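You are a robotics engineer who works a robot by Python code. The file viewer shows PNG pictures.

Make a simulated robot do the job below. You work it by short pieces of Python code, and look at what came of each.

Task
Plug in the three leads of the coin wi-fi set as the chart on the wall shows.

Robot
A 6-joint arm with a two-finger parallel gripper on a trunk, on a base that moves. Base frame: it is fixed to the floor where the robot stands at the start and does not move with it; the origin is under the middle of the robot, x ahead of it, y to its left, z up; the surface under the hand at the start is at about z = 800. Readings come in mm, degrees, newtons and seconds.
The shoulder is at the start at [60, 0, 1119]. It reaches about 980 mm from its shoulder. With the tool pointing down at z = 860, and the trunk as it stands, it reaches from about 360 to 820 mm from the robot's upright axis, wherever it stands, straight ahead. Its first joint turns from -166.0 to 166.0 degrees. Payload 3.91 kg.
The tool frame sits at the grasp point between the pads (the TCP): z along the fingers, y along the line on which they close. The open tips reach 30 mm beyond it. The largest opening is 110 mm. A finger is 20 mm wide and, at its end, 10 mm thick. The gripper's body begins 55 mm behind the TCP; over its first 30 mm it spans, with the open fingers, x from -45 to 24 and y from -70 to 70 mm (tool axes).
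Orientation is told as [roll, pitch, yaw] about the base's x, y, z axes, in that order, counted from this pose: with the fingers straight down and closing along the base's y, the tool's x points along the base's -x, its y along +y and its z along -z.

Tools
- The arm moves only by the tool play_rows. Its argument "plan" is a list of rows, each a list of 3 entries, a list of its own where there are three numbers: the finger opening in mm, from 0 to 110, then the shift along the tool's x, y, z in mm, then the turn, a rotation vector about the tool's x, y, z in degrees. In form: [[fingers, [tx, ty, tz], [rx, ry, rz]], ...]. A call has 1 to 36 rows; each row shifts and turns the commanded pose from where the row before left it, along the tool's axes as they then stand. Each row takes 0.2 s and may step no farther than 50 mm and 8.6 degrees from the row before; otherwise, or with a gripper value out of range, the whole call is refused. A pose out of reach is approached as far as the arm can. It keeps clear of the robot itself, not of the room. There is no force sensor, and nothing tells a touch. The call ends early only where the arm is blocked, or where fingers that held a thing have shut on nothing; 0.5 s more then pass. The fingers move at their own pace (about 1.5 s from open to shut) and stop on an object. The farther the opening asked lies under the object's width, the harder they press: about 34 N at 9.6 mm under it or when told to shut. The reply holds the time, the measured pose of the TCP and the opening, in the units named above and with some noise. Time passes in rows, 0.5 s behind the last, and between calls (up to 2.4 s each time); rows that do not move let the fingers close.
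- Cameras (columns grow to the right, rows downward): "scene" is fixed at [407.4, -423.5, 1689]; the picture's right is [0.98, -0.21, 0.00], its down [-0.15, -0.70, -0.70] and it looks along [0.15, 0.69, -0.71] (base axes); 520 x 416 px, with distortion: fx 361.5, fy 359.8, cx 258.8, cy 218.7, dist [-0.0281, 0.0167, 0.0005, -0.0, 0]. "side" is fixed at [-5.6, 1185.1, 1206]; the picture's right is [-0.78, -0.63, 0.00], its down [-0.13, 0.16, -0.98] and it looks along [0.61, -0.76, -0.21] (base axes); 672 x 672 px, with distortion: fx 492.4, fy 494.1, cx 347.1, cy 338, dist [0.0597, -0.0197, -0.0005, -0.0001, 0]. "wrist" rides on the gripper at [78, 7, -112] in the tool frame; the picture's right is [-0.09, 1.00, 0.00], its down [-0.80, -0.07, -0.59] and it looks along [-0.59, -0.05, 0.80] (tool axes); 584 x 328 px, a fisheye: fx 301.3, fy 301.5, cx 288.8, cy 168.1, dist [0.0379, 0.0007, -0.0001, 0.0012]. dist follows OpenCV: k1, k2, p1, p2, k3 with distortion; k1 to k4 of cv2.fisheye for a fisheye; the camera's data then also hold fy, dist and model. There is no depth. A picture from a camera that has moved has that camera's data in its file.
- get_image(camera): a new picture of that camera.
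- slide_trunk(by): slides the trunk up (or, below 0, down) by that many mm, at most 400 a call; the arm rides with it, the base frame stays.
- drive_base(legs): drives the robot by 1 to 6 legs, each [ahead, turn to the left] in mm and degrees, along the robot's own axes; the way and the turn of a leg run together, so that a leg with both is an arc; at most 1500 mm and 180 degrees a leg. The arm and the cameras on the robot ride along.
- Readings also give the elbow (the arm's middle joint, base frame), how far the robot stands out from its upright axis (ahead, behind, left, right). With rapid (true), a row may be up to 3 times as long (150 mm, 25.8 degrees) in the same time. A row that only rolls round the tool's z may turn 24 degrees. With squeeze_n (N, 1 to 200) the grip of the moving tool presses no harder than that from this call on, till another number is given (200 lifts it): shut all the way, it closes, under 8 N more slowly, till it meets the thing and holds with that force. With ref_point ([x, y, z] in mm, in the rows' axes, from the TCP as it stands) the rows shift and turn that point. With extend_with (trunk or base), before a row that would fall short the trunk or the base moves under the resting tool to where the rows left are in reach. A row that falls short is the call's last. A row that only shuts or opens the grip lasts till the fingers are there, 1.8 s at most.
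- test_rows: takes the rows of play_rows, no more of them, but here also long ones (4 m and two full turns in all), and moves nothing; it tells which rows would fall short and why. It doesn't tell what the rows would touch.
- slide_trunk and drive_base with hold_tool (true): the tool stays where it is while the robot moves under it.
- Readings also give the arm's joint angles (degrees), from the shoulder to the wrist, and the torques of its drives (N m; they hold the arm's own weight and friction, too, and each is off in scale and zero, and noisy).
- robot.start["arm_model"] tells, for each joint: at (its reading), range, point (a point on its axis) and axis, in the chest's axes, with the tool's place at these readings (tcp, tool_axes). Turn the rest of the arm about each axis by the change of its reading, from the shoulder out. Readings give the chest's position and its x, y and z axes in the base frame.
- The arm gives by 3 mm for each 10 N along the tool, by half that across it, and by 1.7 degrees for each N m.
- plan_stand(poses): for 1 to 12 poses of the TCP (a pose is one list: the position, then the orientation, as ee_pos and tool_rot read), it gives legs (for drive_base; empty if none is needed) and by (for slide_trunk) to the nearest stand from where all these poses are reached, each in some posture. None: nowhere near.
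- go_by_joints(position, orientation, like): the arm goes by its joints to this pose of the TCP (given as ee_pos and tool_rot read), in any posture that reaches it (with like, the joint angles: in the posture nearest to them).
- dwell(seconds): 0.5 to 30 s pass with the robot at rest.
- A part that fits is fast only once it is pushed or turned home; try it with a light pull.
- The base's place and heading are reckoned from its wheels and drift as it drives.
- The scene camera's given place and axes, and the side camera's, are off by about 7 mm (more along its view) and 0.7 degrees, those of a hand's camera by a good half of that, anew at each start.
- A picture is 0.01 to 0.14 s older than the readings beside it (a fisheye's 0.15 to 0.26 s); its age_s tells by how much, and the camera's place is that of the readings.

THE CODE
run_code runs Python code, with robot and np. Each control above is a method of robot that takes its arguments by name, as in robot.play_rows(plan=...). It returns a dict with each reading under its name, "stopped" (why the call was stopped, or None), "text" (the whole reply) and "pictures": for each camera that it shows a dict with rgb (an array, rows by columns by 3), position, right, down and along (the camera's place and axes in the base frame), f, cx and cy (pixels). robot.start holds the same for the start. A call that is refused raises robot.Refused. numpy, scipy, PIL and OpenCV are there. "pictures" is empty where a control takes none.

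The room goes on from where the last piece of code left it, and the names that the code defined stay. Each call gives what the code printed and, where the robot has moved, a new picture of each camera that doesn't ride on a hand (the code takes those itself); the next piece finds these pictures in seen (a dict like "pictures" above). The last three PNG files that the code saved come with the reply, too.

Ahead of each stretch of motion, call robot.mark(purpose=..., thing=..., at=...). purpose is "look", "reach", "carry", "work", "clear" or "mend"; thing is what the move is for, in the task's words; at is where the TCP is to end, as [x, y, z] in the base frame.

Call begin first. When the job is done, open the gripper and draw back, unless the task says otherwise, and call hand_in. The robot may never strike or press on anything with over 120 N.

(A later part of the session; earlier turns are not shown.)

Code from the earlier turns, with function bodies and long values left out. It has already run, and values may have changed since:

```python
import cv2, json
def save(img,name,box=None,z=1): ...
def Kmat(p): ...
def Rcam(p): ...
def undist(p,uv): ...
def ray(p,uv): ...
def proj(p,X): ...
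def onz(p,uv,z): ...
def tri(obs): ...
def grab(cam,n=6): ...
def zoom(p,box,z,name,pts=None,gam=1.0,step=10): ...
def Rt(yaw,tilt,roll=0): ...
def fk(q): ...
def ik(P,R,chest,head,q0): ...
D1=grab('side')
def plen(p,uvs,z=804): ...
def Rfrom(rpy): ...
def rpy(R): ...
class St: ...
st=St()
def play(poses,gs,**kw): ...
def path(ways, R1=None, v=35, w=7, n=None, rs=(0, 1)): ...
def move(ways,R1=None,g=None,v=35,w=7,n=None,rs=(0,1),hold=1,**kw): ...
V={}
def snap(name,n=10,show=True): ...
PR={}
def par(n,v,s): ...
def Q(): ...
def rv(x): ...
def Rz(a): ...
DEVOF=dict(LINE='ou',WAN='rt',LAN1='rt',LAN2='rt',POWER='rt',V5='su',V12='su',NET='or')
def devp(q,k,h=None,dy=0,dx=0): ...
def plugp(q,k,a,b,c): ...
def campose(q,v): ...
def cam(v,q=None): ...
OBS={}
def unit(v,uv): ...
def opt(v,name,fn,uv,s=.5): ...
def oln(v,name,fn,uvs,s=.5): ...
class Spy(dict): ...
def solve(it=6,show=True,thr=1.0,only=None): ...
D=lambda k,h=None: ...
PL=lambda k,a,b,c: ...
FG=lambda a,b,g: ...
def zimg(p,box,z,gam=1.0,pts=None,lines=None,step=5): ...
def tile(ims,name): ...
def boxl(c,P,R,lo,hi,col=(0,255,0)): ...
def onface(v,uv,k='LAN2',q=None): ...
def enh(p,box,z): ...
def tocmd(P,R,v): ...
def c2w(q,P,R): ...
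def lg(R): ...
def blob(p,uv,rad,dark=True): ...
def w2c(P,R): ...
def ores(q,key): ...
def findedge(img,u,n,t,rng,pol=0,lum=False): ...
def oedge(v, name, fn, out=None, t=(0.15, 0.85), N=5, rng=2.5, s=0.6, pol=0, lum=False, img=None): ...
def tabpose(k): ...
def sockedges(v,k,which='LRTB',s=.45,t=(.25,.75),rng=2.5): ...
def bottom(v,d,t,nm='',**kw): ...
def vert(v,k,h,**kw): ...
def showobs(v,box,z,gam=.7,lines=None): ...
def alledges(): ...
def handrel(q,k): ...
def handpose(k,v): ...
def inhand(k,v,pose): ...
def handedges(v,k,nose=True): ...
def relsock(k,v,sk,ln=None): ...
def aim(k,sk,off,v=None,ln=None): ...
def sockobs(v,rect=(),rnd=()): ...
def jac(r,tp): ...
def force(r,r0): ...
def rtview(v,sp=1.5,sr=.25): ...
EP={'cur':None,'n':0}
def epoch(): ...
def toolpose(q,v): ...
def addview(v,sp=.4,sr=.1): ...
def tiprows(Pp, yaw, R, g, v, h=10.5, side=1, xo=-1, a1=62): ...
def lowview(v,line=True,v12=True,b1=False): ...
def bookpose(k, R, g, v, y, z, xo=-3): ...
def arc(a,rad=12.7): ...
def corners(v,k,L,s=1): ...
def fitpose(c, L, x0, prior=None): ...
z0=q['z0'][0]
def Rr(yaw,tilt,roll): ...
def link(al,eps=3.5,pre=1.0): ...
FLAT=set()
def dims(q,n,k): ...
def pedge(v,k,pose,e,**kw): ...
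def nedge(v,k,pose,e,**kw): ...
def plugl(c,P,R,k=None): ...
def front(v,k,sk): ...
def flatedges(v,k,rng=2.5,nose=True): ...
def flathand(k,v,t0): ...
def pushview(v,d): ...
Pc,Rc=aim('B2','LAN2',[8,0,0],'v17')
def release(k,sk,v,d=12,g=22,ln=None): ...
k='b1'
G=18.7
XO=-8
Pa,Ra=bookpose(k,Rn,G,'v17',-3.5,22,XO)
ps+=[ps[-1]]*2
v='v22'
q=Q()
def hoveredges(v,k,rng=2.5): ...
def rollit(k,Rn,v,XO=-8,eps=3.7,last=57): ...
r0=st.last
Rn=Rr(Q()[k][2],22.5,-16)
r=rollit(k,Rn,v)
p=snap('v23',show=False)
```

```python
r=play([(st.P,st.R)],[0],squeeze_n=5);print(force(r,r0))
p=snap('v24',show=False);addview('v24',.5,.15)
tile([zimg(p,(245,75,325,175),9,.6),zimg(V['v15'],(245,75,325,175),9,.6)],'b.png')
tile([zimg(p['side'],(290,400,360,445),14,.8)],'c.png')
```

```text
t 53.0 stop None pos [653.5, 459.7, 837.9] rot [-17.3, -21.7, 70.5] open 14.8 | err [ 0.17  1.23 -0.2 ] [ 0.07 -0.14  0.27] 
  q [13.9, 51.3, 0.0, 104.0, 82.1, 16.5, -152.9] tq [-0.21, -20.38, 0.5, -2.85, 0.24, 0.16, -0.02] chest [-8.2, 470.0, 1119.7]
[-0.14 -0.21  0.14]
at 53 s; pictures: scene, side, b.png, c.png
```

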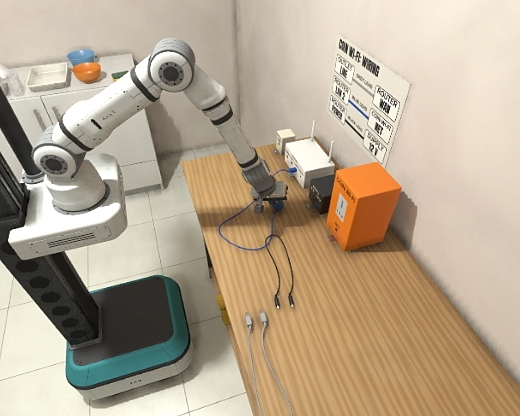

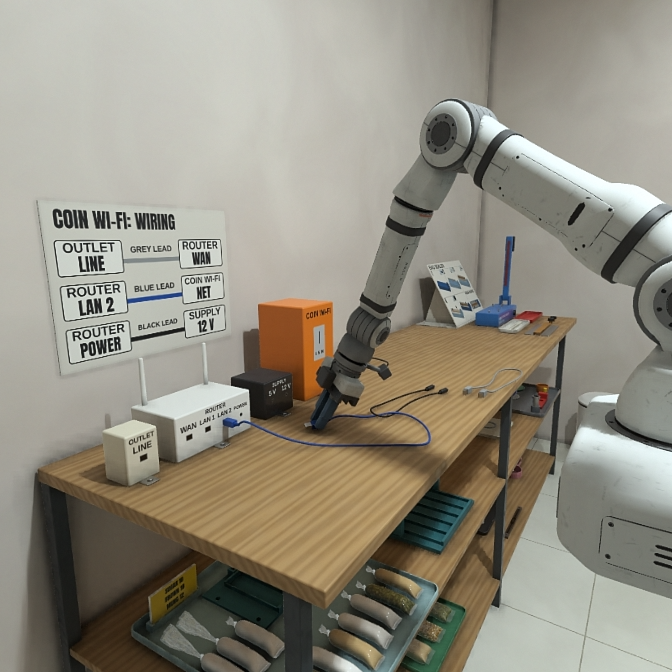

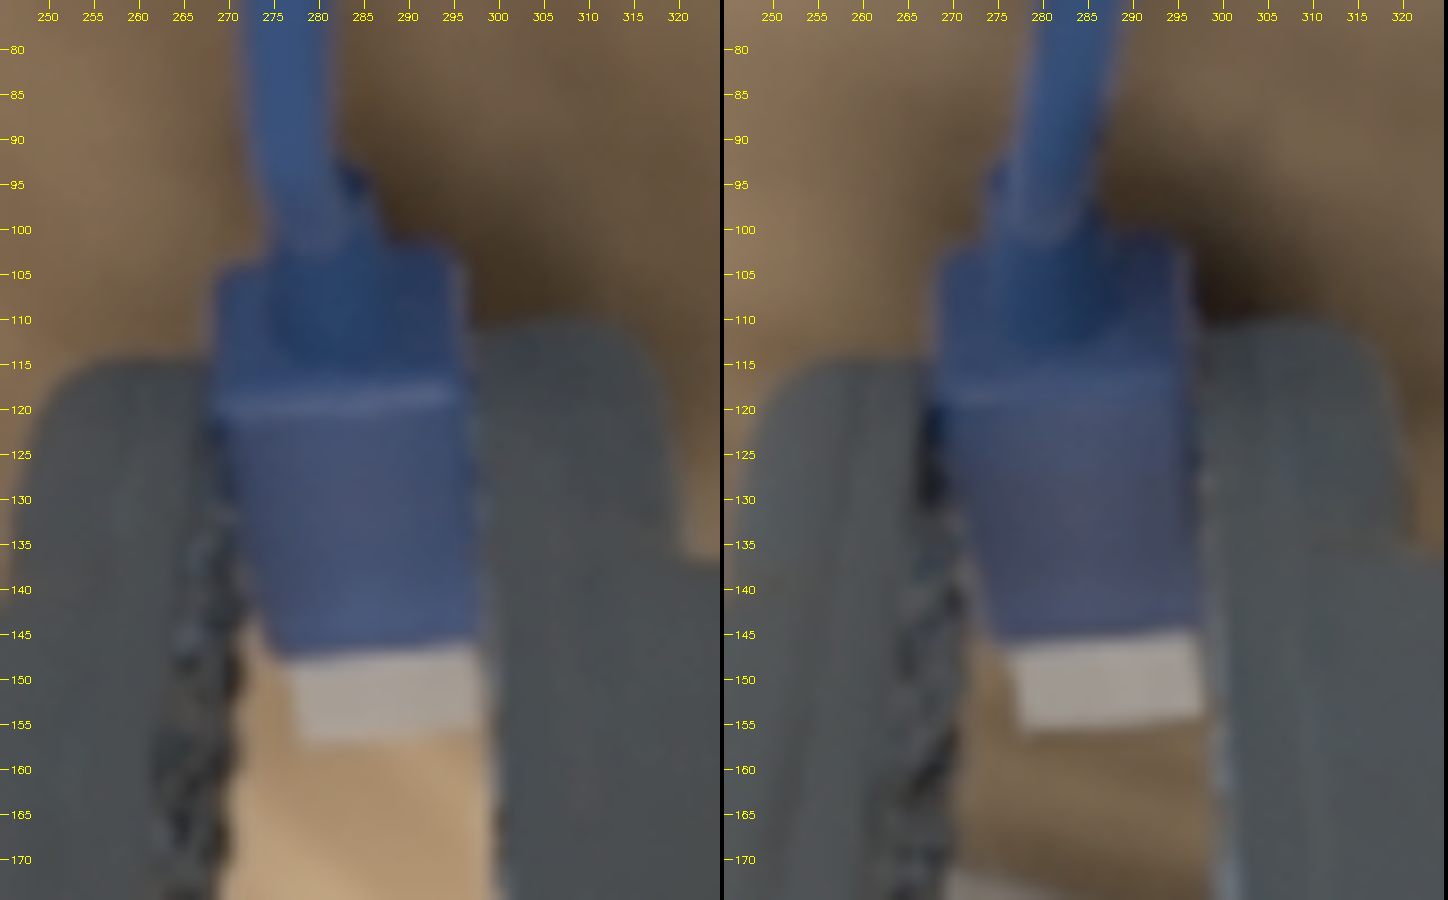

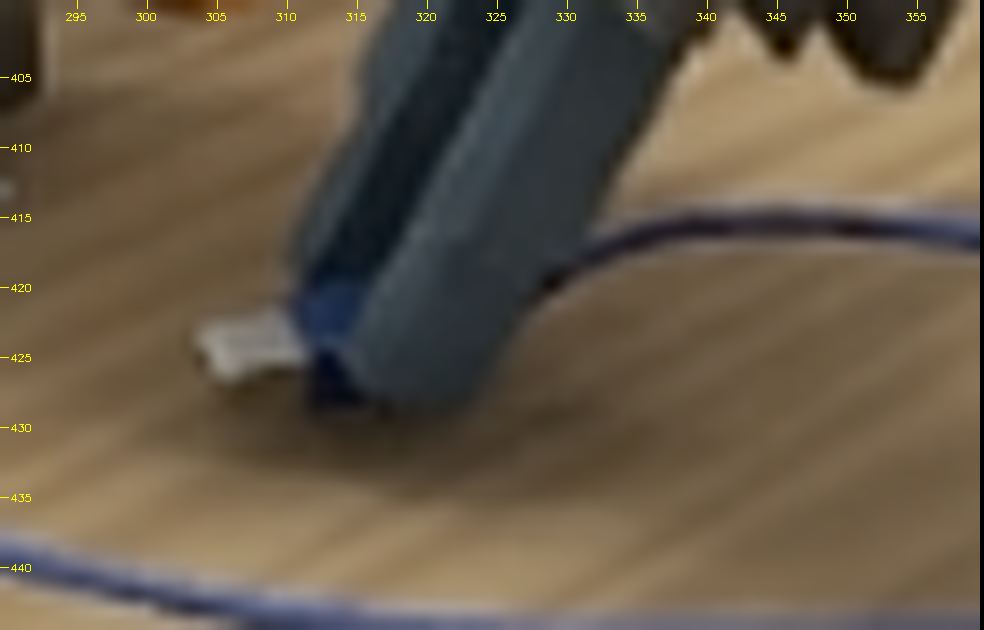

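```python
def likehand(k,v,fw,tilt):
    FLAT.add(k);q=Q();t,Rh=handrel(q,'B2');cor=np.array([9.6,0,30]);d=Rh.T@(t-cor)+[fw,0,0];t1=cor+Rt(0,tilt).T@d
    par('h'+k,[t1[0],t[1],t1[2],tilt,0],[3,.2,3,.8,.2])
    def f(q):
        t,Rh=handrel(q,k);return np.array([((Rh.T@(t-cor))[0]-d[0])/.5])/2.5
    OBS[(v,'grasp')]=('g',f,None,1/2.5,None)
    for i in range(2): flatedges(v,k);solve(it=1+i,show=i,only=['h'+k,'hB2'],thr=2.8)
likehand('B1','v24',.5,23.1)
A,Ra=handpose('B1','v24')(Q());A2,_=handpose('B2','v15')(Q());print('height',A[2]-z0,A2[2]-z0,'along',Rz(Q()['b1'][2]).T@(A-plugp(Q(),'b1',0,0,0)),Rz(Q()['b2b'][2]).T@(A2-plugp(Q(),'b2b',0,0,0)))
Pc,Rc=aim('B1','NET',[-30,0,4],'v22')
robot.mark(purpose="carry",thing="blue lead's plug to COIN WI-FI NET",at=aim('B1','NET',[13,0,0],'v22')[0].tolist())
ps=[(st.P+[0,0,.3],st.R),(st.P+[0,0,1],st.R)]+path([st.P+[0,0,60],Pc+Rz(7)@[-50,10,15],Pc],Rc,v=22,w=5.5,rs=(.08,.9));ps+=[ps[-1]]*2
r=play(ps,[0]*len(ps),squeeze_n=200)
v='v25';p=snap(v);addview(v,.6,.12)
c=cam(v);print({k:proj(c,devp(Q(),k))[0] for k in DEVOF})
front(v,'B1','NET')
```

```text
hB2 [ 1.91  0.12 31.3  22.62 -0.04] +- [0.37 0.2  0.65 0.52 0.29]
hB1 [ 1.18  0.05 30.75 22.85 -0.01] +- [0.31 0.17 0.56 0.59 0.2 ]
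height 9.505268642391343 8.809662901956358 along [ 0.04 -5.75  9.71] [ 0.22 -6.24  9.02]
t 57.5 stop None pos [742.5, 284.6, 871.4] rot [0.0, -22.8, 6.5] open 13.8 | err [ 0.28 -0.04 -0.75] [-0.03 -0.   -0.06] 
  q [24.8, 57.9, 0.0, 77.8, 22.5, 25.1, -43.5] tq [-0.37, -23.81, 0.71, -4.26, 0.23, -0.36, -0.03] chest [-8.2, 470.0, 1119.7]
{'LINE': array([678.96, 139.94]), 'WAN': array([649.65, 142.36]), 'LAN1': array([632.47, 143.74]), 'LAN2': array([612.2 , 145.36]), 'POWER': array([588.62, 147.23]), 'V5': array([516.08, 152.05]), 'V12': array([468.3, 155.7]), 'NET': array([291.2 , 170.49])}
at 58 s; pictures: scene, side, a.png, b.png
```

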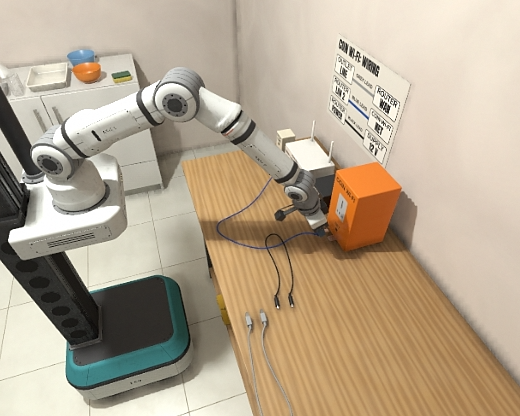

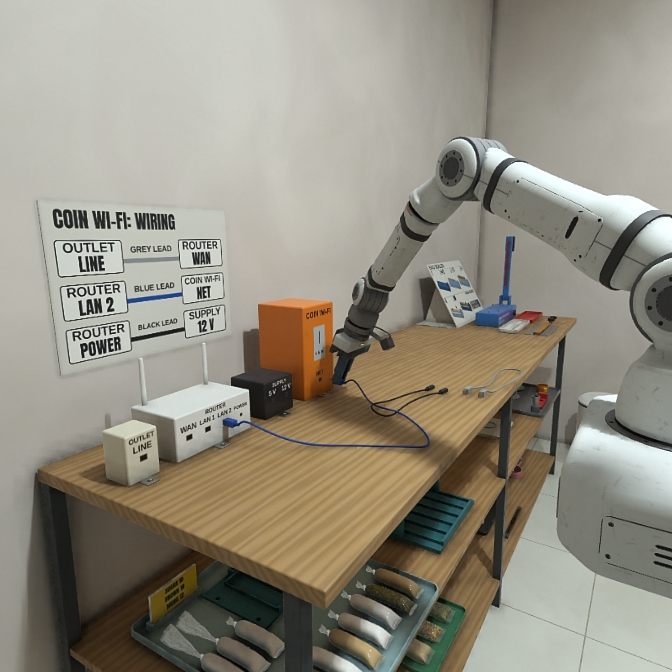

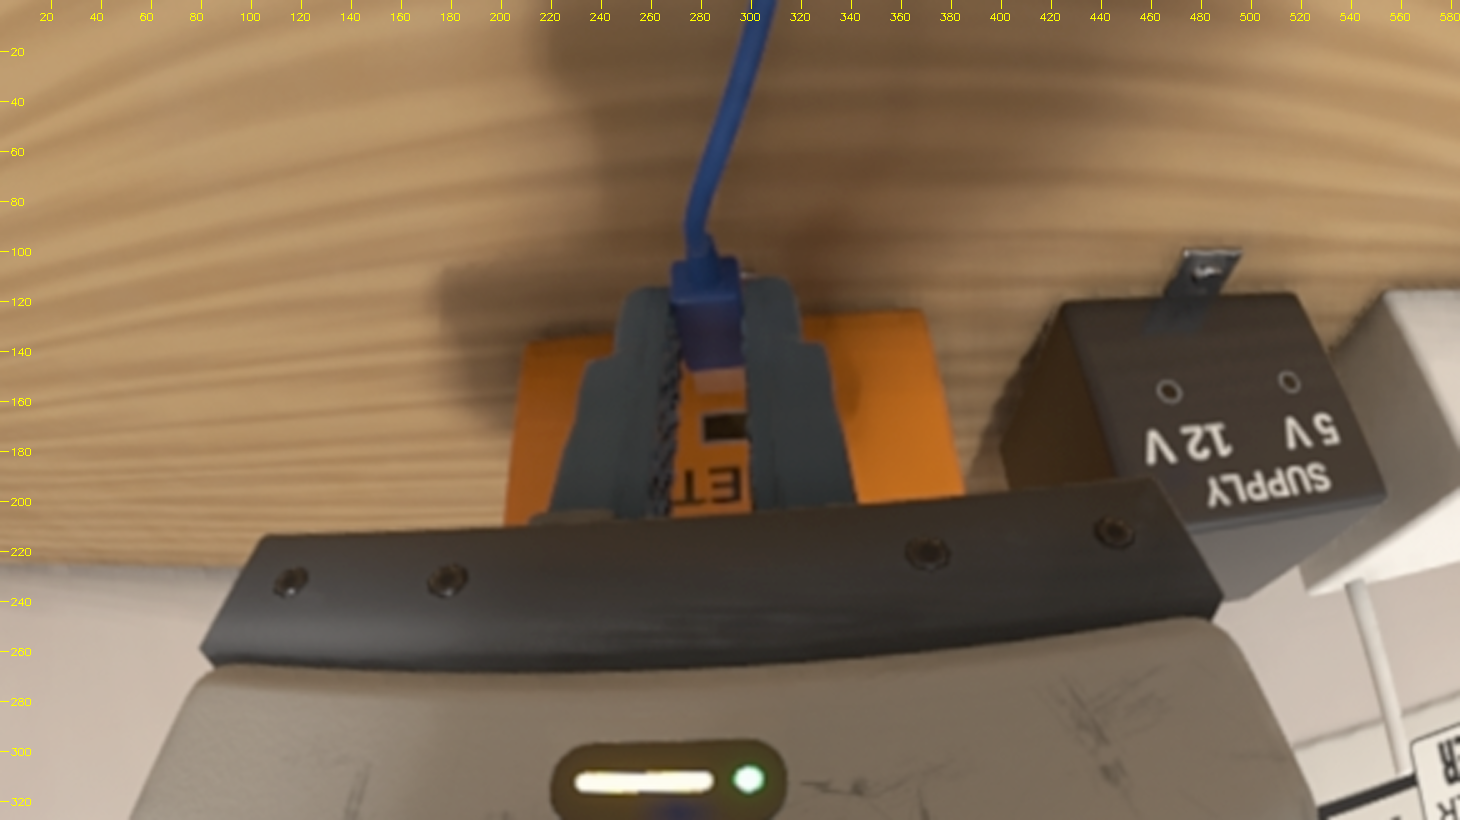

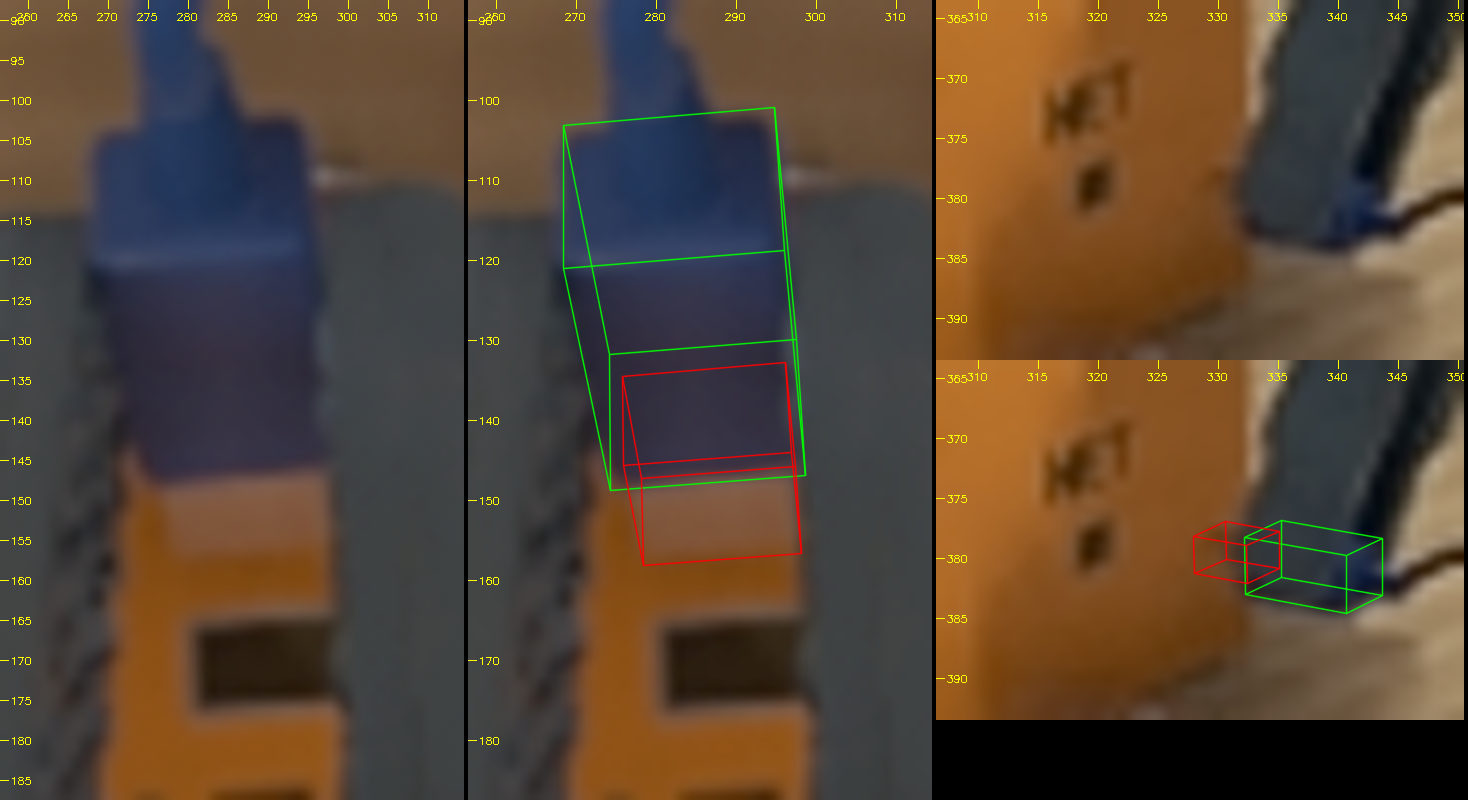

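```python
def orview(v,which='RTB',rng=3):
    for i in range(2):
        sockobs(v,(),('V5','V12'))
        if which: sockedges(v,'NET',which,t=(.2,.65))
        bottom(v,'or',(.04,.18),'a',N=3,rng=rng);bottom(v,'or',(.76,.95),'b',N=3,rng=rng);vert(v,'orL',(8,45),rng=rng);vert(v,'orR',(8,50),rng=rng)
        bottom(v,'su',(.08,.3),'a',N=3,rng=rng);bottom(v,'su',(.72,.92),'b',N=3,rng=rng)
        solve(it=2,show=i,only=['dor','dsu','yNET','dev','e'+v],thr=2.9)
flatedges(v,'B1',nose=False);orview(v);print(relsock('B1',v,'NET'))
Pc,Rc=aim('B1','NET',[-5,0,0],v)
r=move([Pc+Rz(7)@[-10,0,0],Pc],Rc,v=9,hold=1)
v='v26';p=snap(v,show=False);addview(v,.6,.12);flatedges(v,'B1',nose=False);orview(v,'T');print(relsock('B1',v,'NET'))
front(v,'B1','NET')
```

```text
dev [768.3  617.41   6.9 ] +- [0.45 0.34 0.12]
yNET [-326.66] +- [0.54]
dsu [-1.43] +- [0.18]
dor [0.17] +- [0.46]
ev25 [-0.19  0.28  0.17 -0.02  0.02 -0.  ] +- [0.49 0.46 0.43 0.09 0.12 0.1 ]
(array([-29.71,   0.81,   4.19]), array([-0.02,  0.07, -0.14]))
t 58.8 stop None pos [767.1, 288.9, 868.3] rot [0.0, -22.8, 6.6] open 13.8 | err [0.28 2.21 0.38] [-0.06  0.06 -0.11] 
  q [24.0, 61.2, 0.0, 71.1, 19.5, 28.1, -39.6] tq [-0.23, -24.69, 0.26, -4.54, 0.28, -0.43, 0.01] chest [-8.3, 470.0, 1119.7]
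dev [768.17 617.39   6.95] +- [0.44 0.34 0.11]
yNET [-326.76] +- [0.52]
dsu [-1.45] +- [0.18]
dor [0.03] +- [0.4]
ev26 [ 0.02  0.04 -0.35 -0.04  0.04 -0.02] +- [0.41 0.39 0.37 0.09 0.11 0.1 ]
(array([-4.89, -0.12, -0.65]), array([-0.02,  0.04, -0.09]))
at 59 s; pictures: scene, side, b.png
```

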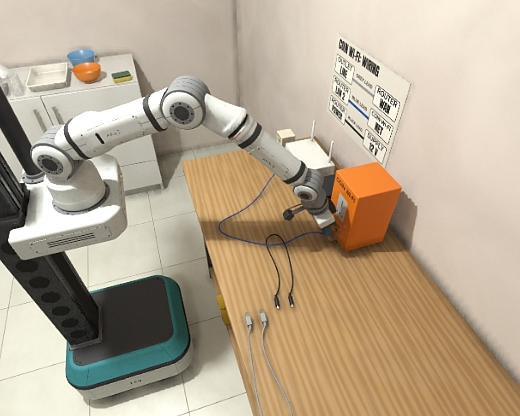

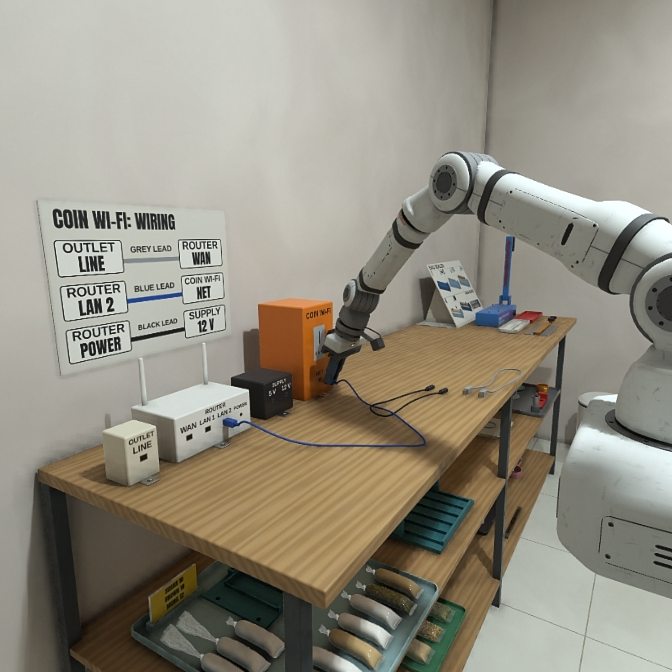

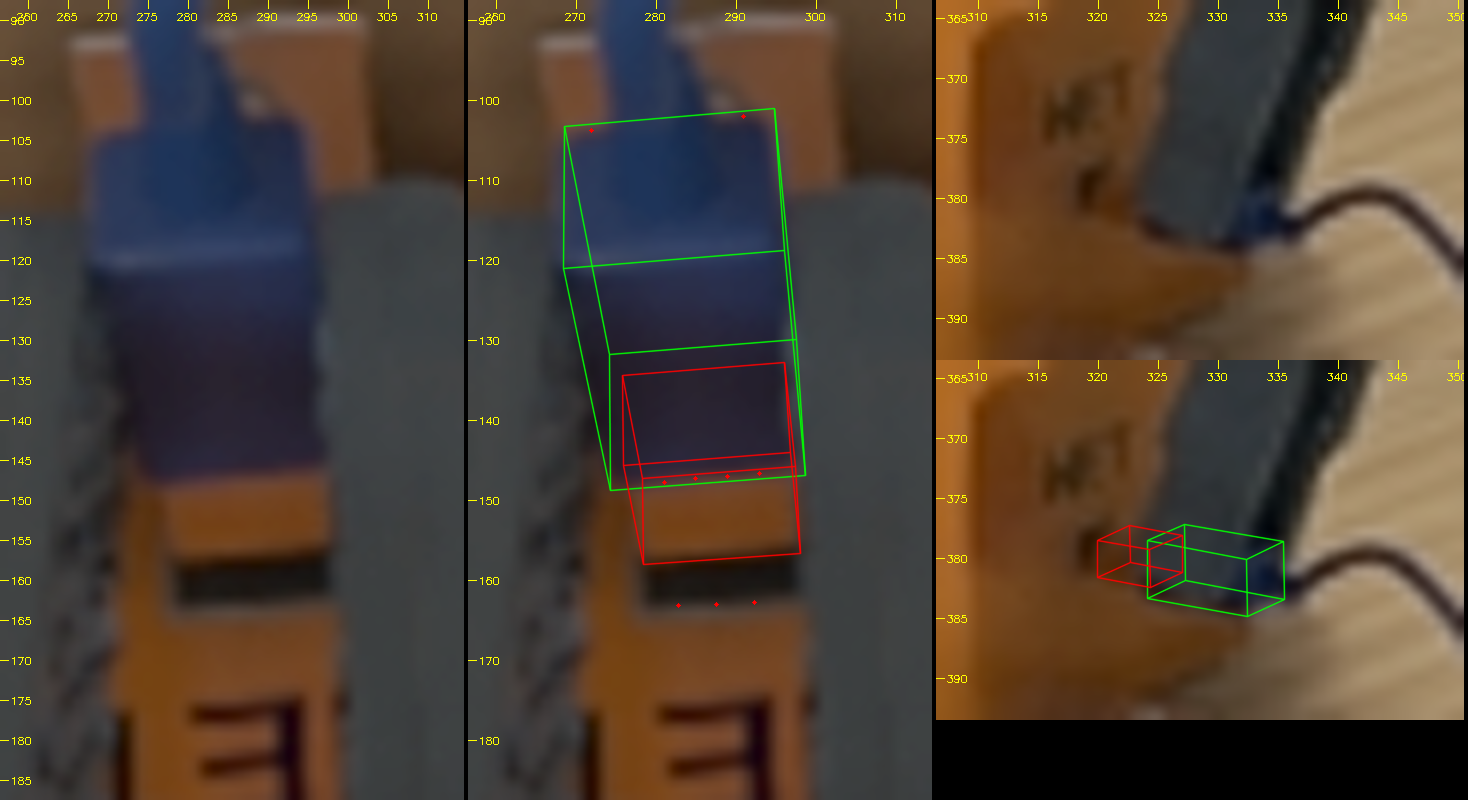

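```python
def shortfall(r,r0,c0): return -(Rz(7).T@((np.array(r['ee_pos'])-st.P)-(np.array(r0['ee_pos'])-c0)))[0]
def insert(k,sk,v,d1=5,d2=19,ln=None,off=(0,0),fmax=5.5):
    r0=V[v]['r']
    Pc,Rc=aim(k,sk,[d1,*off],v,ln);P1,_=aim(k,sk,[-3.5,*off],v,ln);P2,_=aim(k,sk,[d2 or d1,*off],v,ln)
    robot.mark(purpose="work",thing="push the plug into "+sk,at=P2.tolist())
    r=move([P1,P1,Pc],Rc,v=3,hold=0);F=force(r,r0);print('F',F,'short',shortfall(r,r0,V[v]['cP']))
    if F[0]>fmax or d2 is None: return False
    r=move([P2],Rc,v=4,hold=1);print('F',force(r,r0));return True
ok=insert('B1','NET','v26')
v='v27';p=snap(v);addview(v,6,.8);PR['e'+v][0][:3]=Rz(7)@[-6 if ok else -4,0,0]
orview(v,'',rng=4);print(relsock('B1',v,'NET'));front(v,'B1','NET')
```

```text
t 60.2 stop None pos [774.4, 287.4, 867.3] rot [-0.2, -22.6, 7.0] open 13.8 | err [-2.22 -0.54 -1.25] [-0.29  0.28  0.13] 
  q [23.7, 62.3, 0.0, 68.8, 18.7, 29.3, -38.9] tq [-2.65, -25.91, 0.24, -6.2, 0.6, -1.11, 0.03] chest [-8.5, 469.9, 1119.7]
F [5.04 1.28 0.01] short 2.811352285724392
t 61.5 stop None pos [784.4, 288.9, 869.8] rot [0.1, -22.0, 7.1] open 13.8 | err [-6.11 -0.73  1.25] [-0.09  0.9   0.34] 
  q [23.4, 64.0, 0.0, 64.9, 16.6, 32.0, -36.5] tq [-4.46, -27.92, 0.38, -8.99, 1.58, -3.24, -0.02] chest [-10.0, 469.4, 1119.3]
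F [15.35  0.11 -1.38]
dev [768.13 617.39   6.97] +- [0.44 0.34 0.11]
yNET [-326.78] +- [0.52]
dsu [-1.46] +- [0.18]
dor [-0.16] +- [0.38]
ev27 [-5.58 -0.64  1.15 -0.48  1.68 -0.03] +- [0.59 0.49 0.63 0.21 0.41 0.18]
  res ('v27', ('or', 'bot', 'a')) [ 3.73 -1.29 -0.99]
  res ('v27', ('or', 'bot', 'b')) [ 0.45 -0.29  3.9 ]
(array([12.62, -0.11,  0.41]), array([-0.22,  1.68, -0.02]))
at 62 s; pictures: scene, side, a.png, b.png
```

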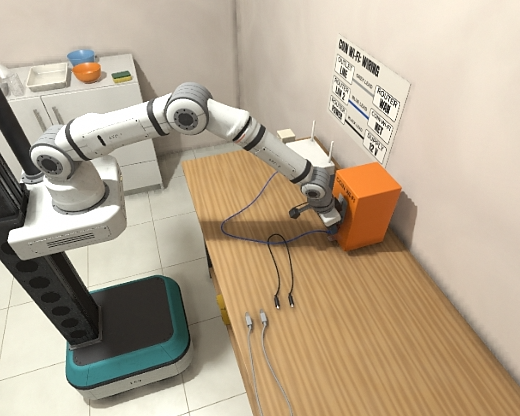

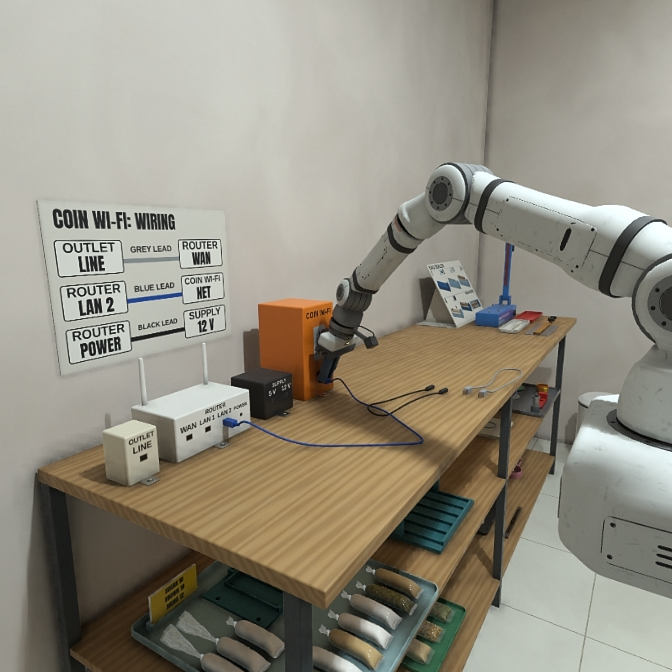

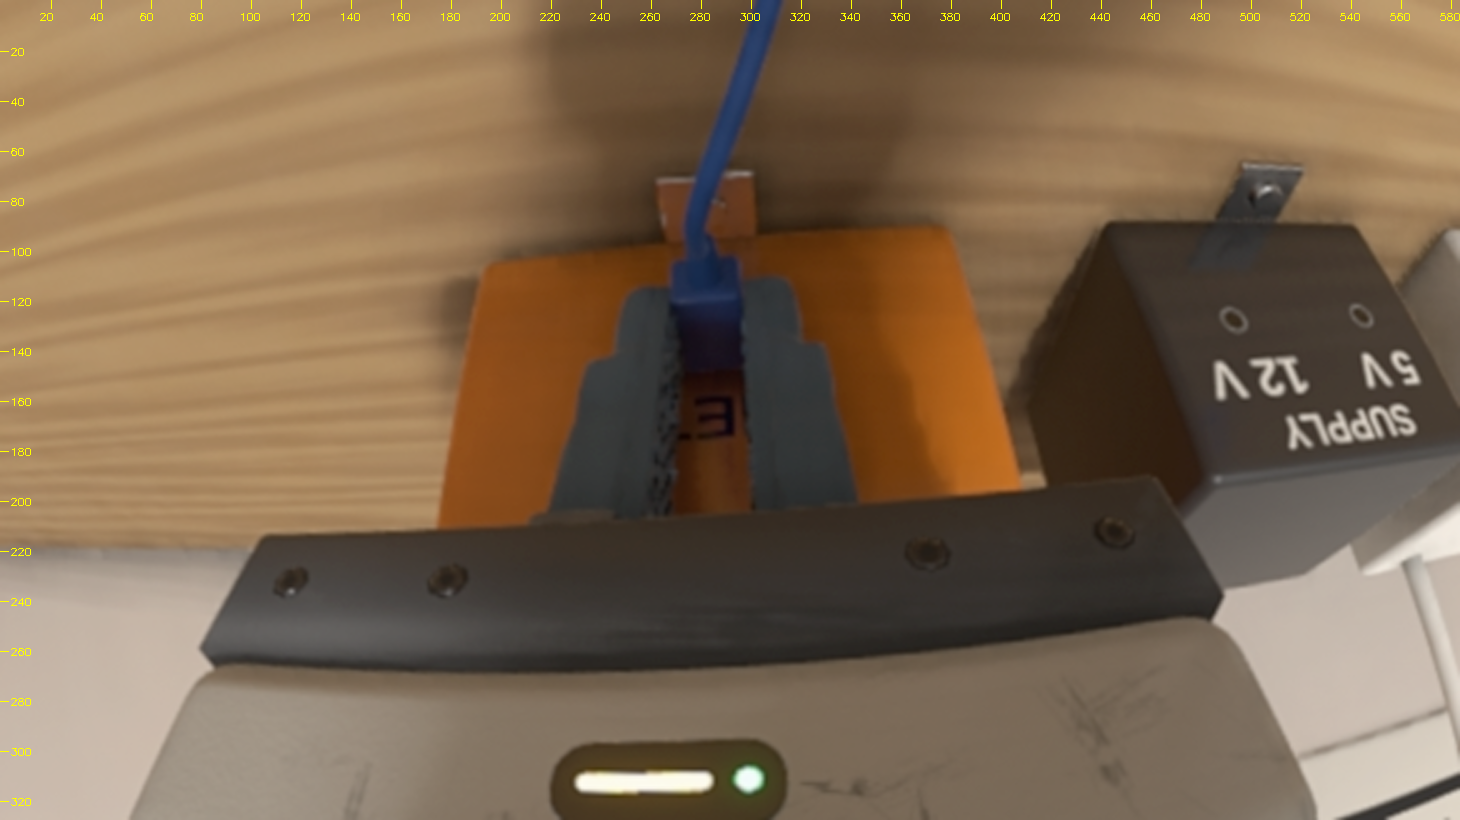

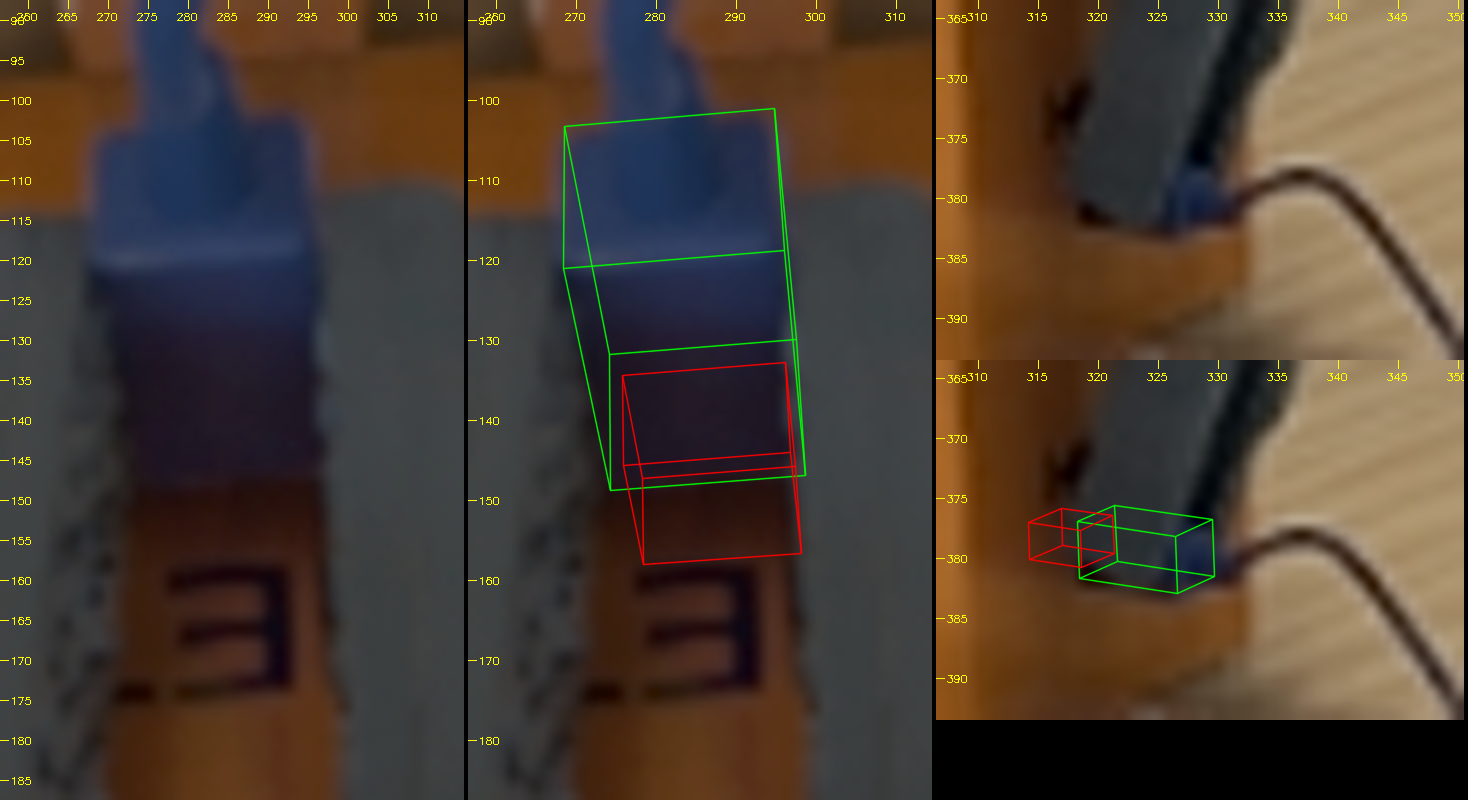

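```python
for kk in list(OBS):
    if kk[0]=='v27': OBS.pop(kk)
def shift(a,b,box):
    x0,y0,x1,y1=box;A=a['rgb'][y0:y1,x0:x1].mean(2).astype(np.float32);B=b['rgb'][y0:y1,x0:x1].mean(2).astype(np.float32)
    M=np.eye(2,3,dtype=np.float32)
    try: cc,M=cv2.findTransformECC(A,B,M,cv2.MOTION_TRANSLATION,(3,100,1e-5),None,3)
    except Exception as e: return None
    return M[:,2],round(cc,3)
def pull(k,sk,v,vin,name,d=8,ln=None):
    Pc,Rc=aim(k,sk,[d,0,0],v,ln)
    robot.mark(purpose="work",thing="light pull on the plug in "+sk,at=Pc.tolist())
    r=move([Pc],Rc,v=4,hold=1);print('F',force(r,V[v]['r']))
    p=snap(name,show=False);print('label shift px',shift(V[vin],p,(274,154,297,182)),'plug shift',shift(V[vin],p,(264,96,300,128)))
    tile([zimg(V[vin],(245,80,330,190),7,.6),zimg(p,(245,80,330,190),7,.6)],'b.png')
pull('B1','NET','v26','v27','v28')
# black plugs
q=Q();p=V['v28'];cs=cam('scene');cs['rgb']=p['scene']['rgb']
tile([zimg(cs,(235,275,305,335),10),zimg(cam('v0'),(105,95,150,135),14)],'c.png')
```

```text
t 62.7 stop None pos [783.9, 288.8, 867.4] rot [-0.3, -23.5, 7.0] open 13.8 | err [ 4.43  0.45 -1.19] [-0.24 -0.63  0.08] 
  q [23.5, 62.8, 0.0, 67.7, 19.1, 29.0, -39.0] tq [1.36, -23.96, 0.38, -2.35, -0.25, 1.01, -0.04] chest [-7.4, 470.4, 1119.2]
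F [-8.35  0.97  2.13]
label shift px (array([-0.04,  0.84], dtype=float32), 0.98) plug shift (array([-0.18,  0.05], dtype=float32), 0.967)
at 63 s; pictures: scene, side, b.png, c.png
```

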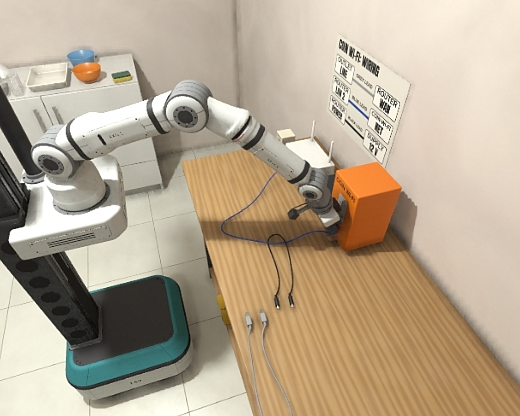

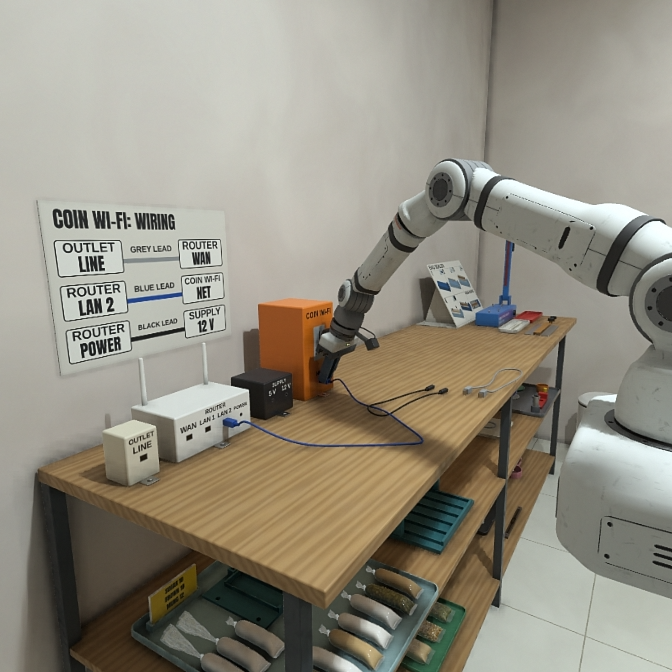

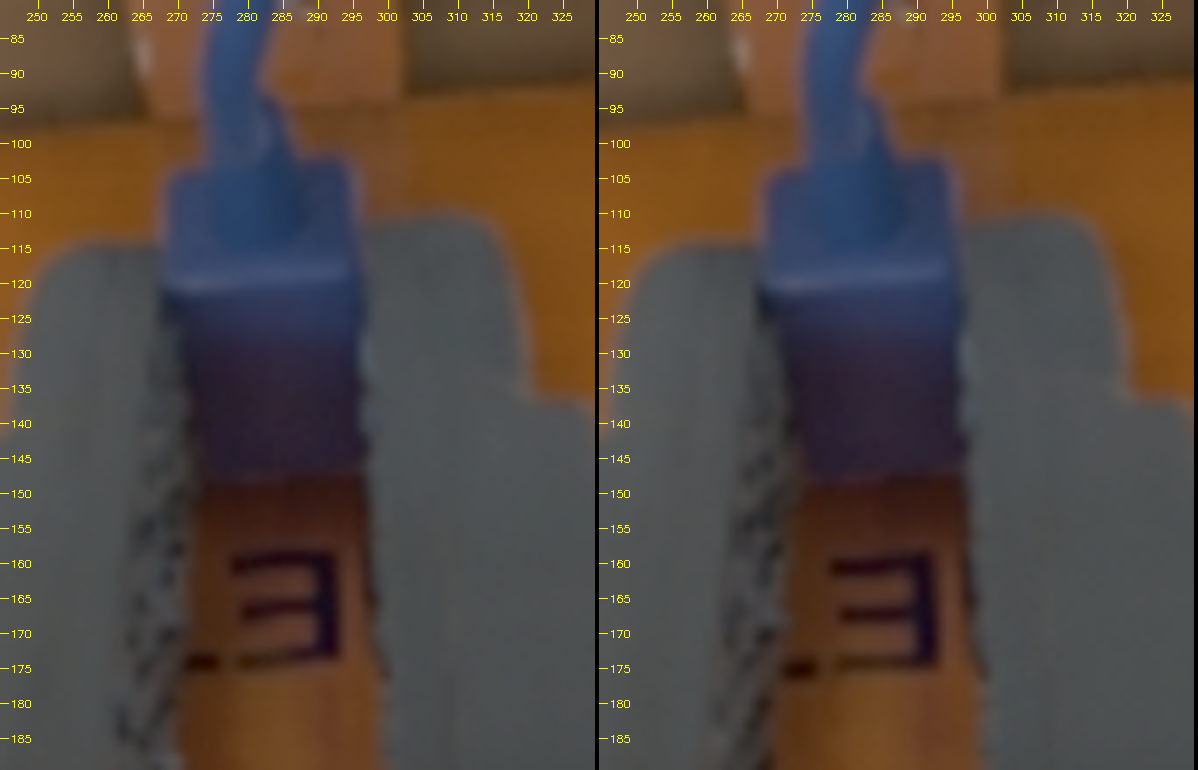

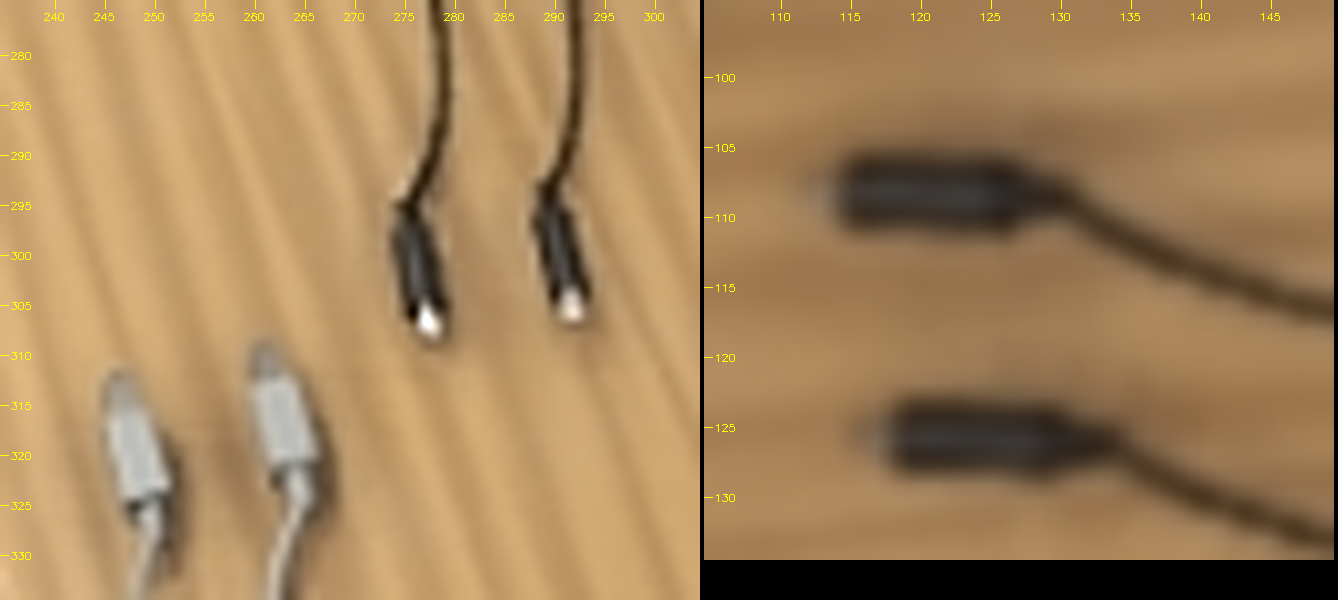

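```python
par('bar',[26,5.5,9.5,2.75],[3,1,2,.2]);par('k1',[606,92,-88],10);par('k2',[566,95,-88],10)
def barpose(k): return lambda q:(np.array([q[k][0],q[k][1],q['z0'][0]+q['bar'][1]]),Rz(q[k][2]))
def barp(pose,a,n=0): 
    def f(q):
        P,R=pose(q);return P+R[:,0]*(a*q['bar'][0]/2+n)
    return f
for k,a,b,c_ in [('k1',(290.8,299.6),(124,125.7),(430,387)),('k2',(276.4,301.2),(120.5,108.4),(443.5,390.3))]:
    opt('scene',k,barp(barpose(k),0),a,.7);opt('v0',k,barp(barpose(k),0),b,.7)
for k,a,b in [('k1',(291.8,304.8),(289.4,293.3)),('k2',(277.4,306.6),(275.2,295))]:
    A,B=onz(cam('scene'),a,806),onz(cam('scene'),b,806);PR[k][1][2]=np.degrees(np.arctan2(*(A-B)[1::-1]));PR[k][2][2]=3
solve(it=2,only=['k1','k2'],thr=3)
release('B1','NET','v26')
q=Q();k='k1';Rg=Rt(q[k][2],14);Pg=barpose(k)(q)[0]+Rz(q[k][2])@[-2,0,-1.8]-30*Rg[:,2]
Pa,Ra=tocmd(Pg-35*Rg[:,2],Rg,'v26')
print(ik(Pa,Ra,np.array([-8.5,469.5,1119]),6.67,np.array([37,60,0,74,-13,40,69.])))
robot.mark(purpose="reach",thing="black lead's first plug",at=Pg.tolist())
ps=path([st.P+Rz(7)@[-50,0,75],Pa+[20,60,100],Pa],Ra,v=28,w=7,rs=(.15,.95));ps+=[ps[-1]]*2
r=play(ps,[22]*5+[26]*(len(ps)-5))
epoch();v='v29';p=snap(v);addview(v)
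def barl(c,P,R):
    L,r,n,rn=Q()['bar'];out=[];a=np.linspace(0,2*np.pi,25)
    for x,rr,col in[(-L/2,r,(0,255,0)),(L/2,r,(0,255,0)),(L/2+n,rn,(255,0,0))]:
        U=proj(c,P+np.c_[x+0*a,rr*np.cos(a),rr*np.sin(a)]@R.T);out+=[(U[i],U[i+1],col) for i in range(24)]
    return out
q=Q();c=cam(v);tile([zimg(c,(255,55,375,150),6,.6),zimg(c,(255,55,375,150),6,.6,lines=barl(c,*barpose('k1')(q))+barl(c,*barpose('k2')(q)))],'b.png')
```

```text
k1 [605.38  90.65 -94.99] +- [1.67 1.7  3.  ]
k2 [565.66  93.55 -94.34] +- [1.61 1.69 3.  ]
t 63.3 stop None pos [785.1, 289.1, 868.3] rot [0.0, -23.0, 6.9] open 21.8 | err [ 1.54  0.31 -0.25] [-0.06 -0.1   0.11] 
  q [23.5, 63.2, 0.0, 66.7, 18.2, 30.2, -37.9] tq [-0.48, -24.97, 0.44, -5.1, 0.24, -0.24, 0.01] chest [-8.4, 470.5, 1118.8]
(array([ 36.42,  57.48,   0.  ,  77.66, -19.61,  40.62,  79.88]), np.float64(1.7100982006127142e-13))
t 68.6 stop None pos [608.7, 108.0, 867.0] rot [0.0, -14.1, -95.2] open 25.7 | err [ 1.63  0.94 -0.73] [-0.18  0.05 -0.05] 
  q [36.3, 57.6, 0.0, 77.5, -19.8, 40.6, 80.0] tq [-1.08, -23.75, 0.32, -3.97, -0.31, -0.14, 0.06] chest [-8.3, 470.4, 1118.8]
at 69 s; pictures: scene, side, a.png, b.png
```

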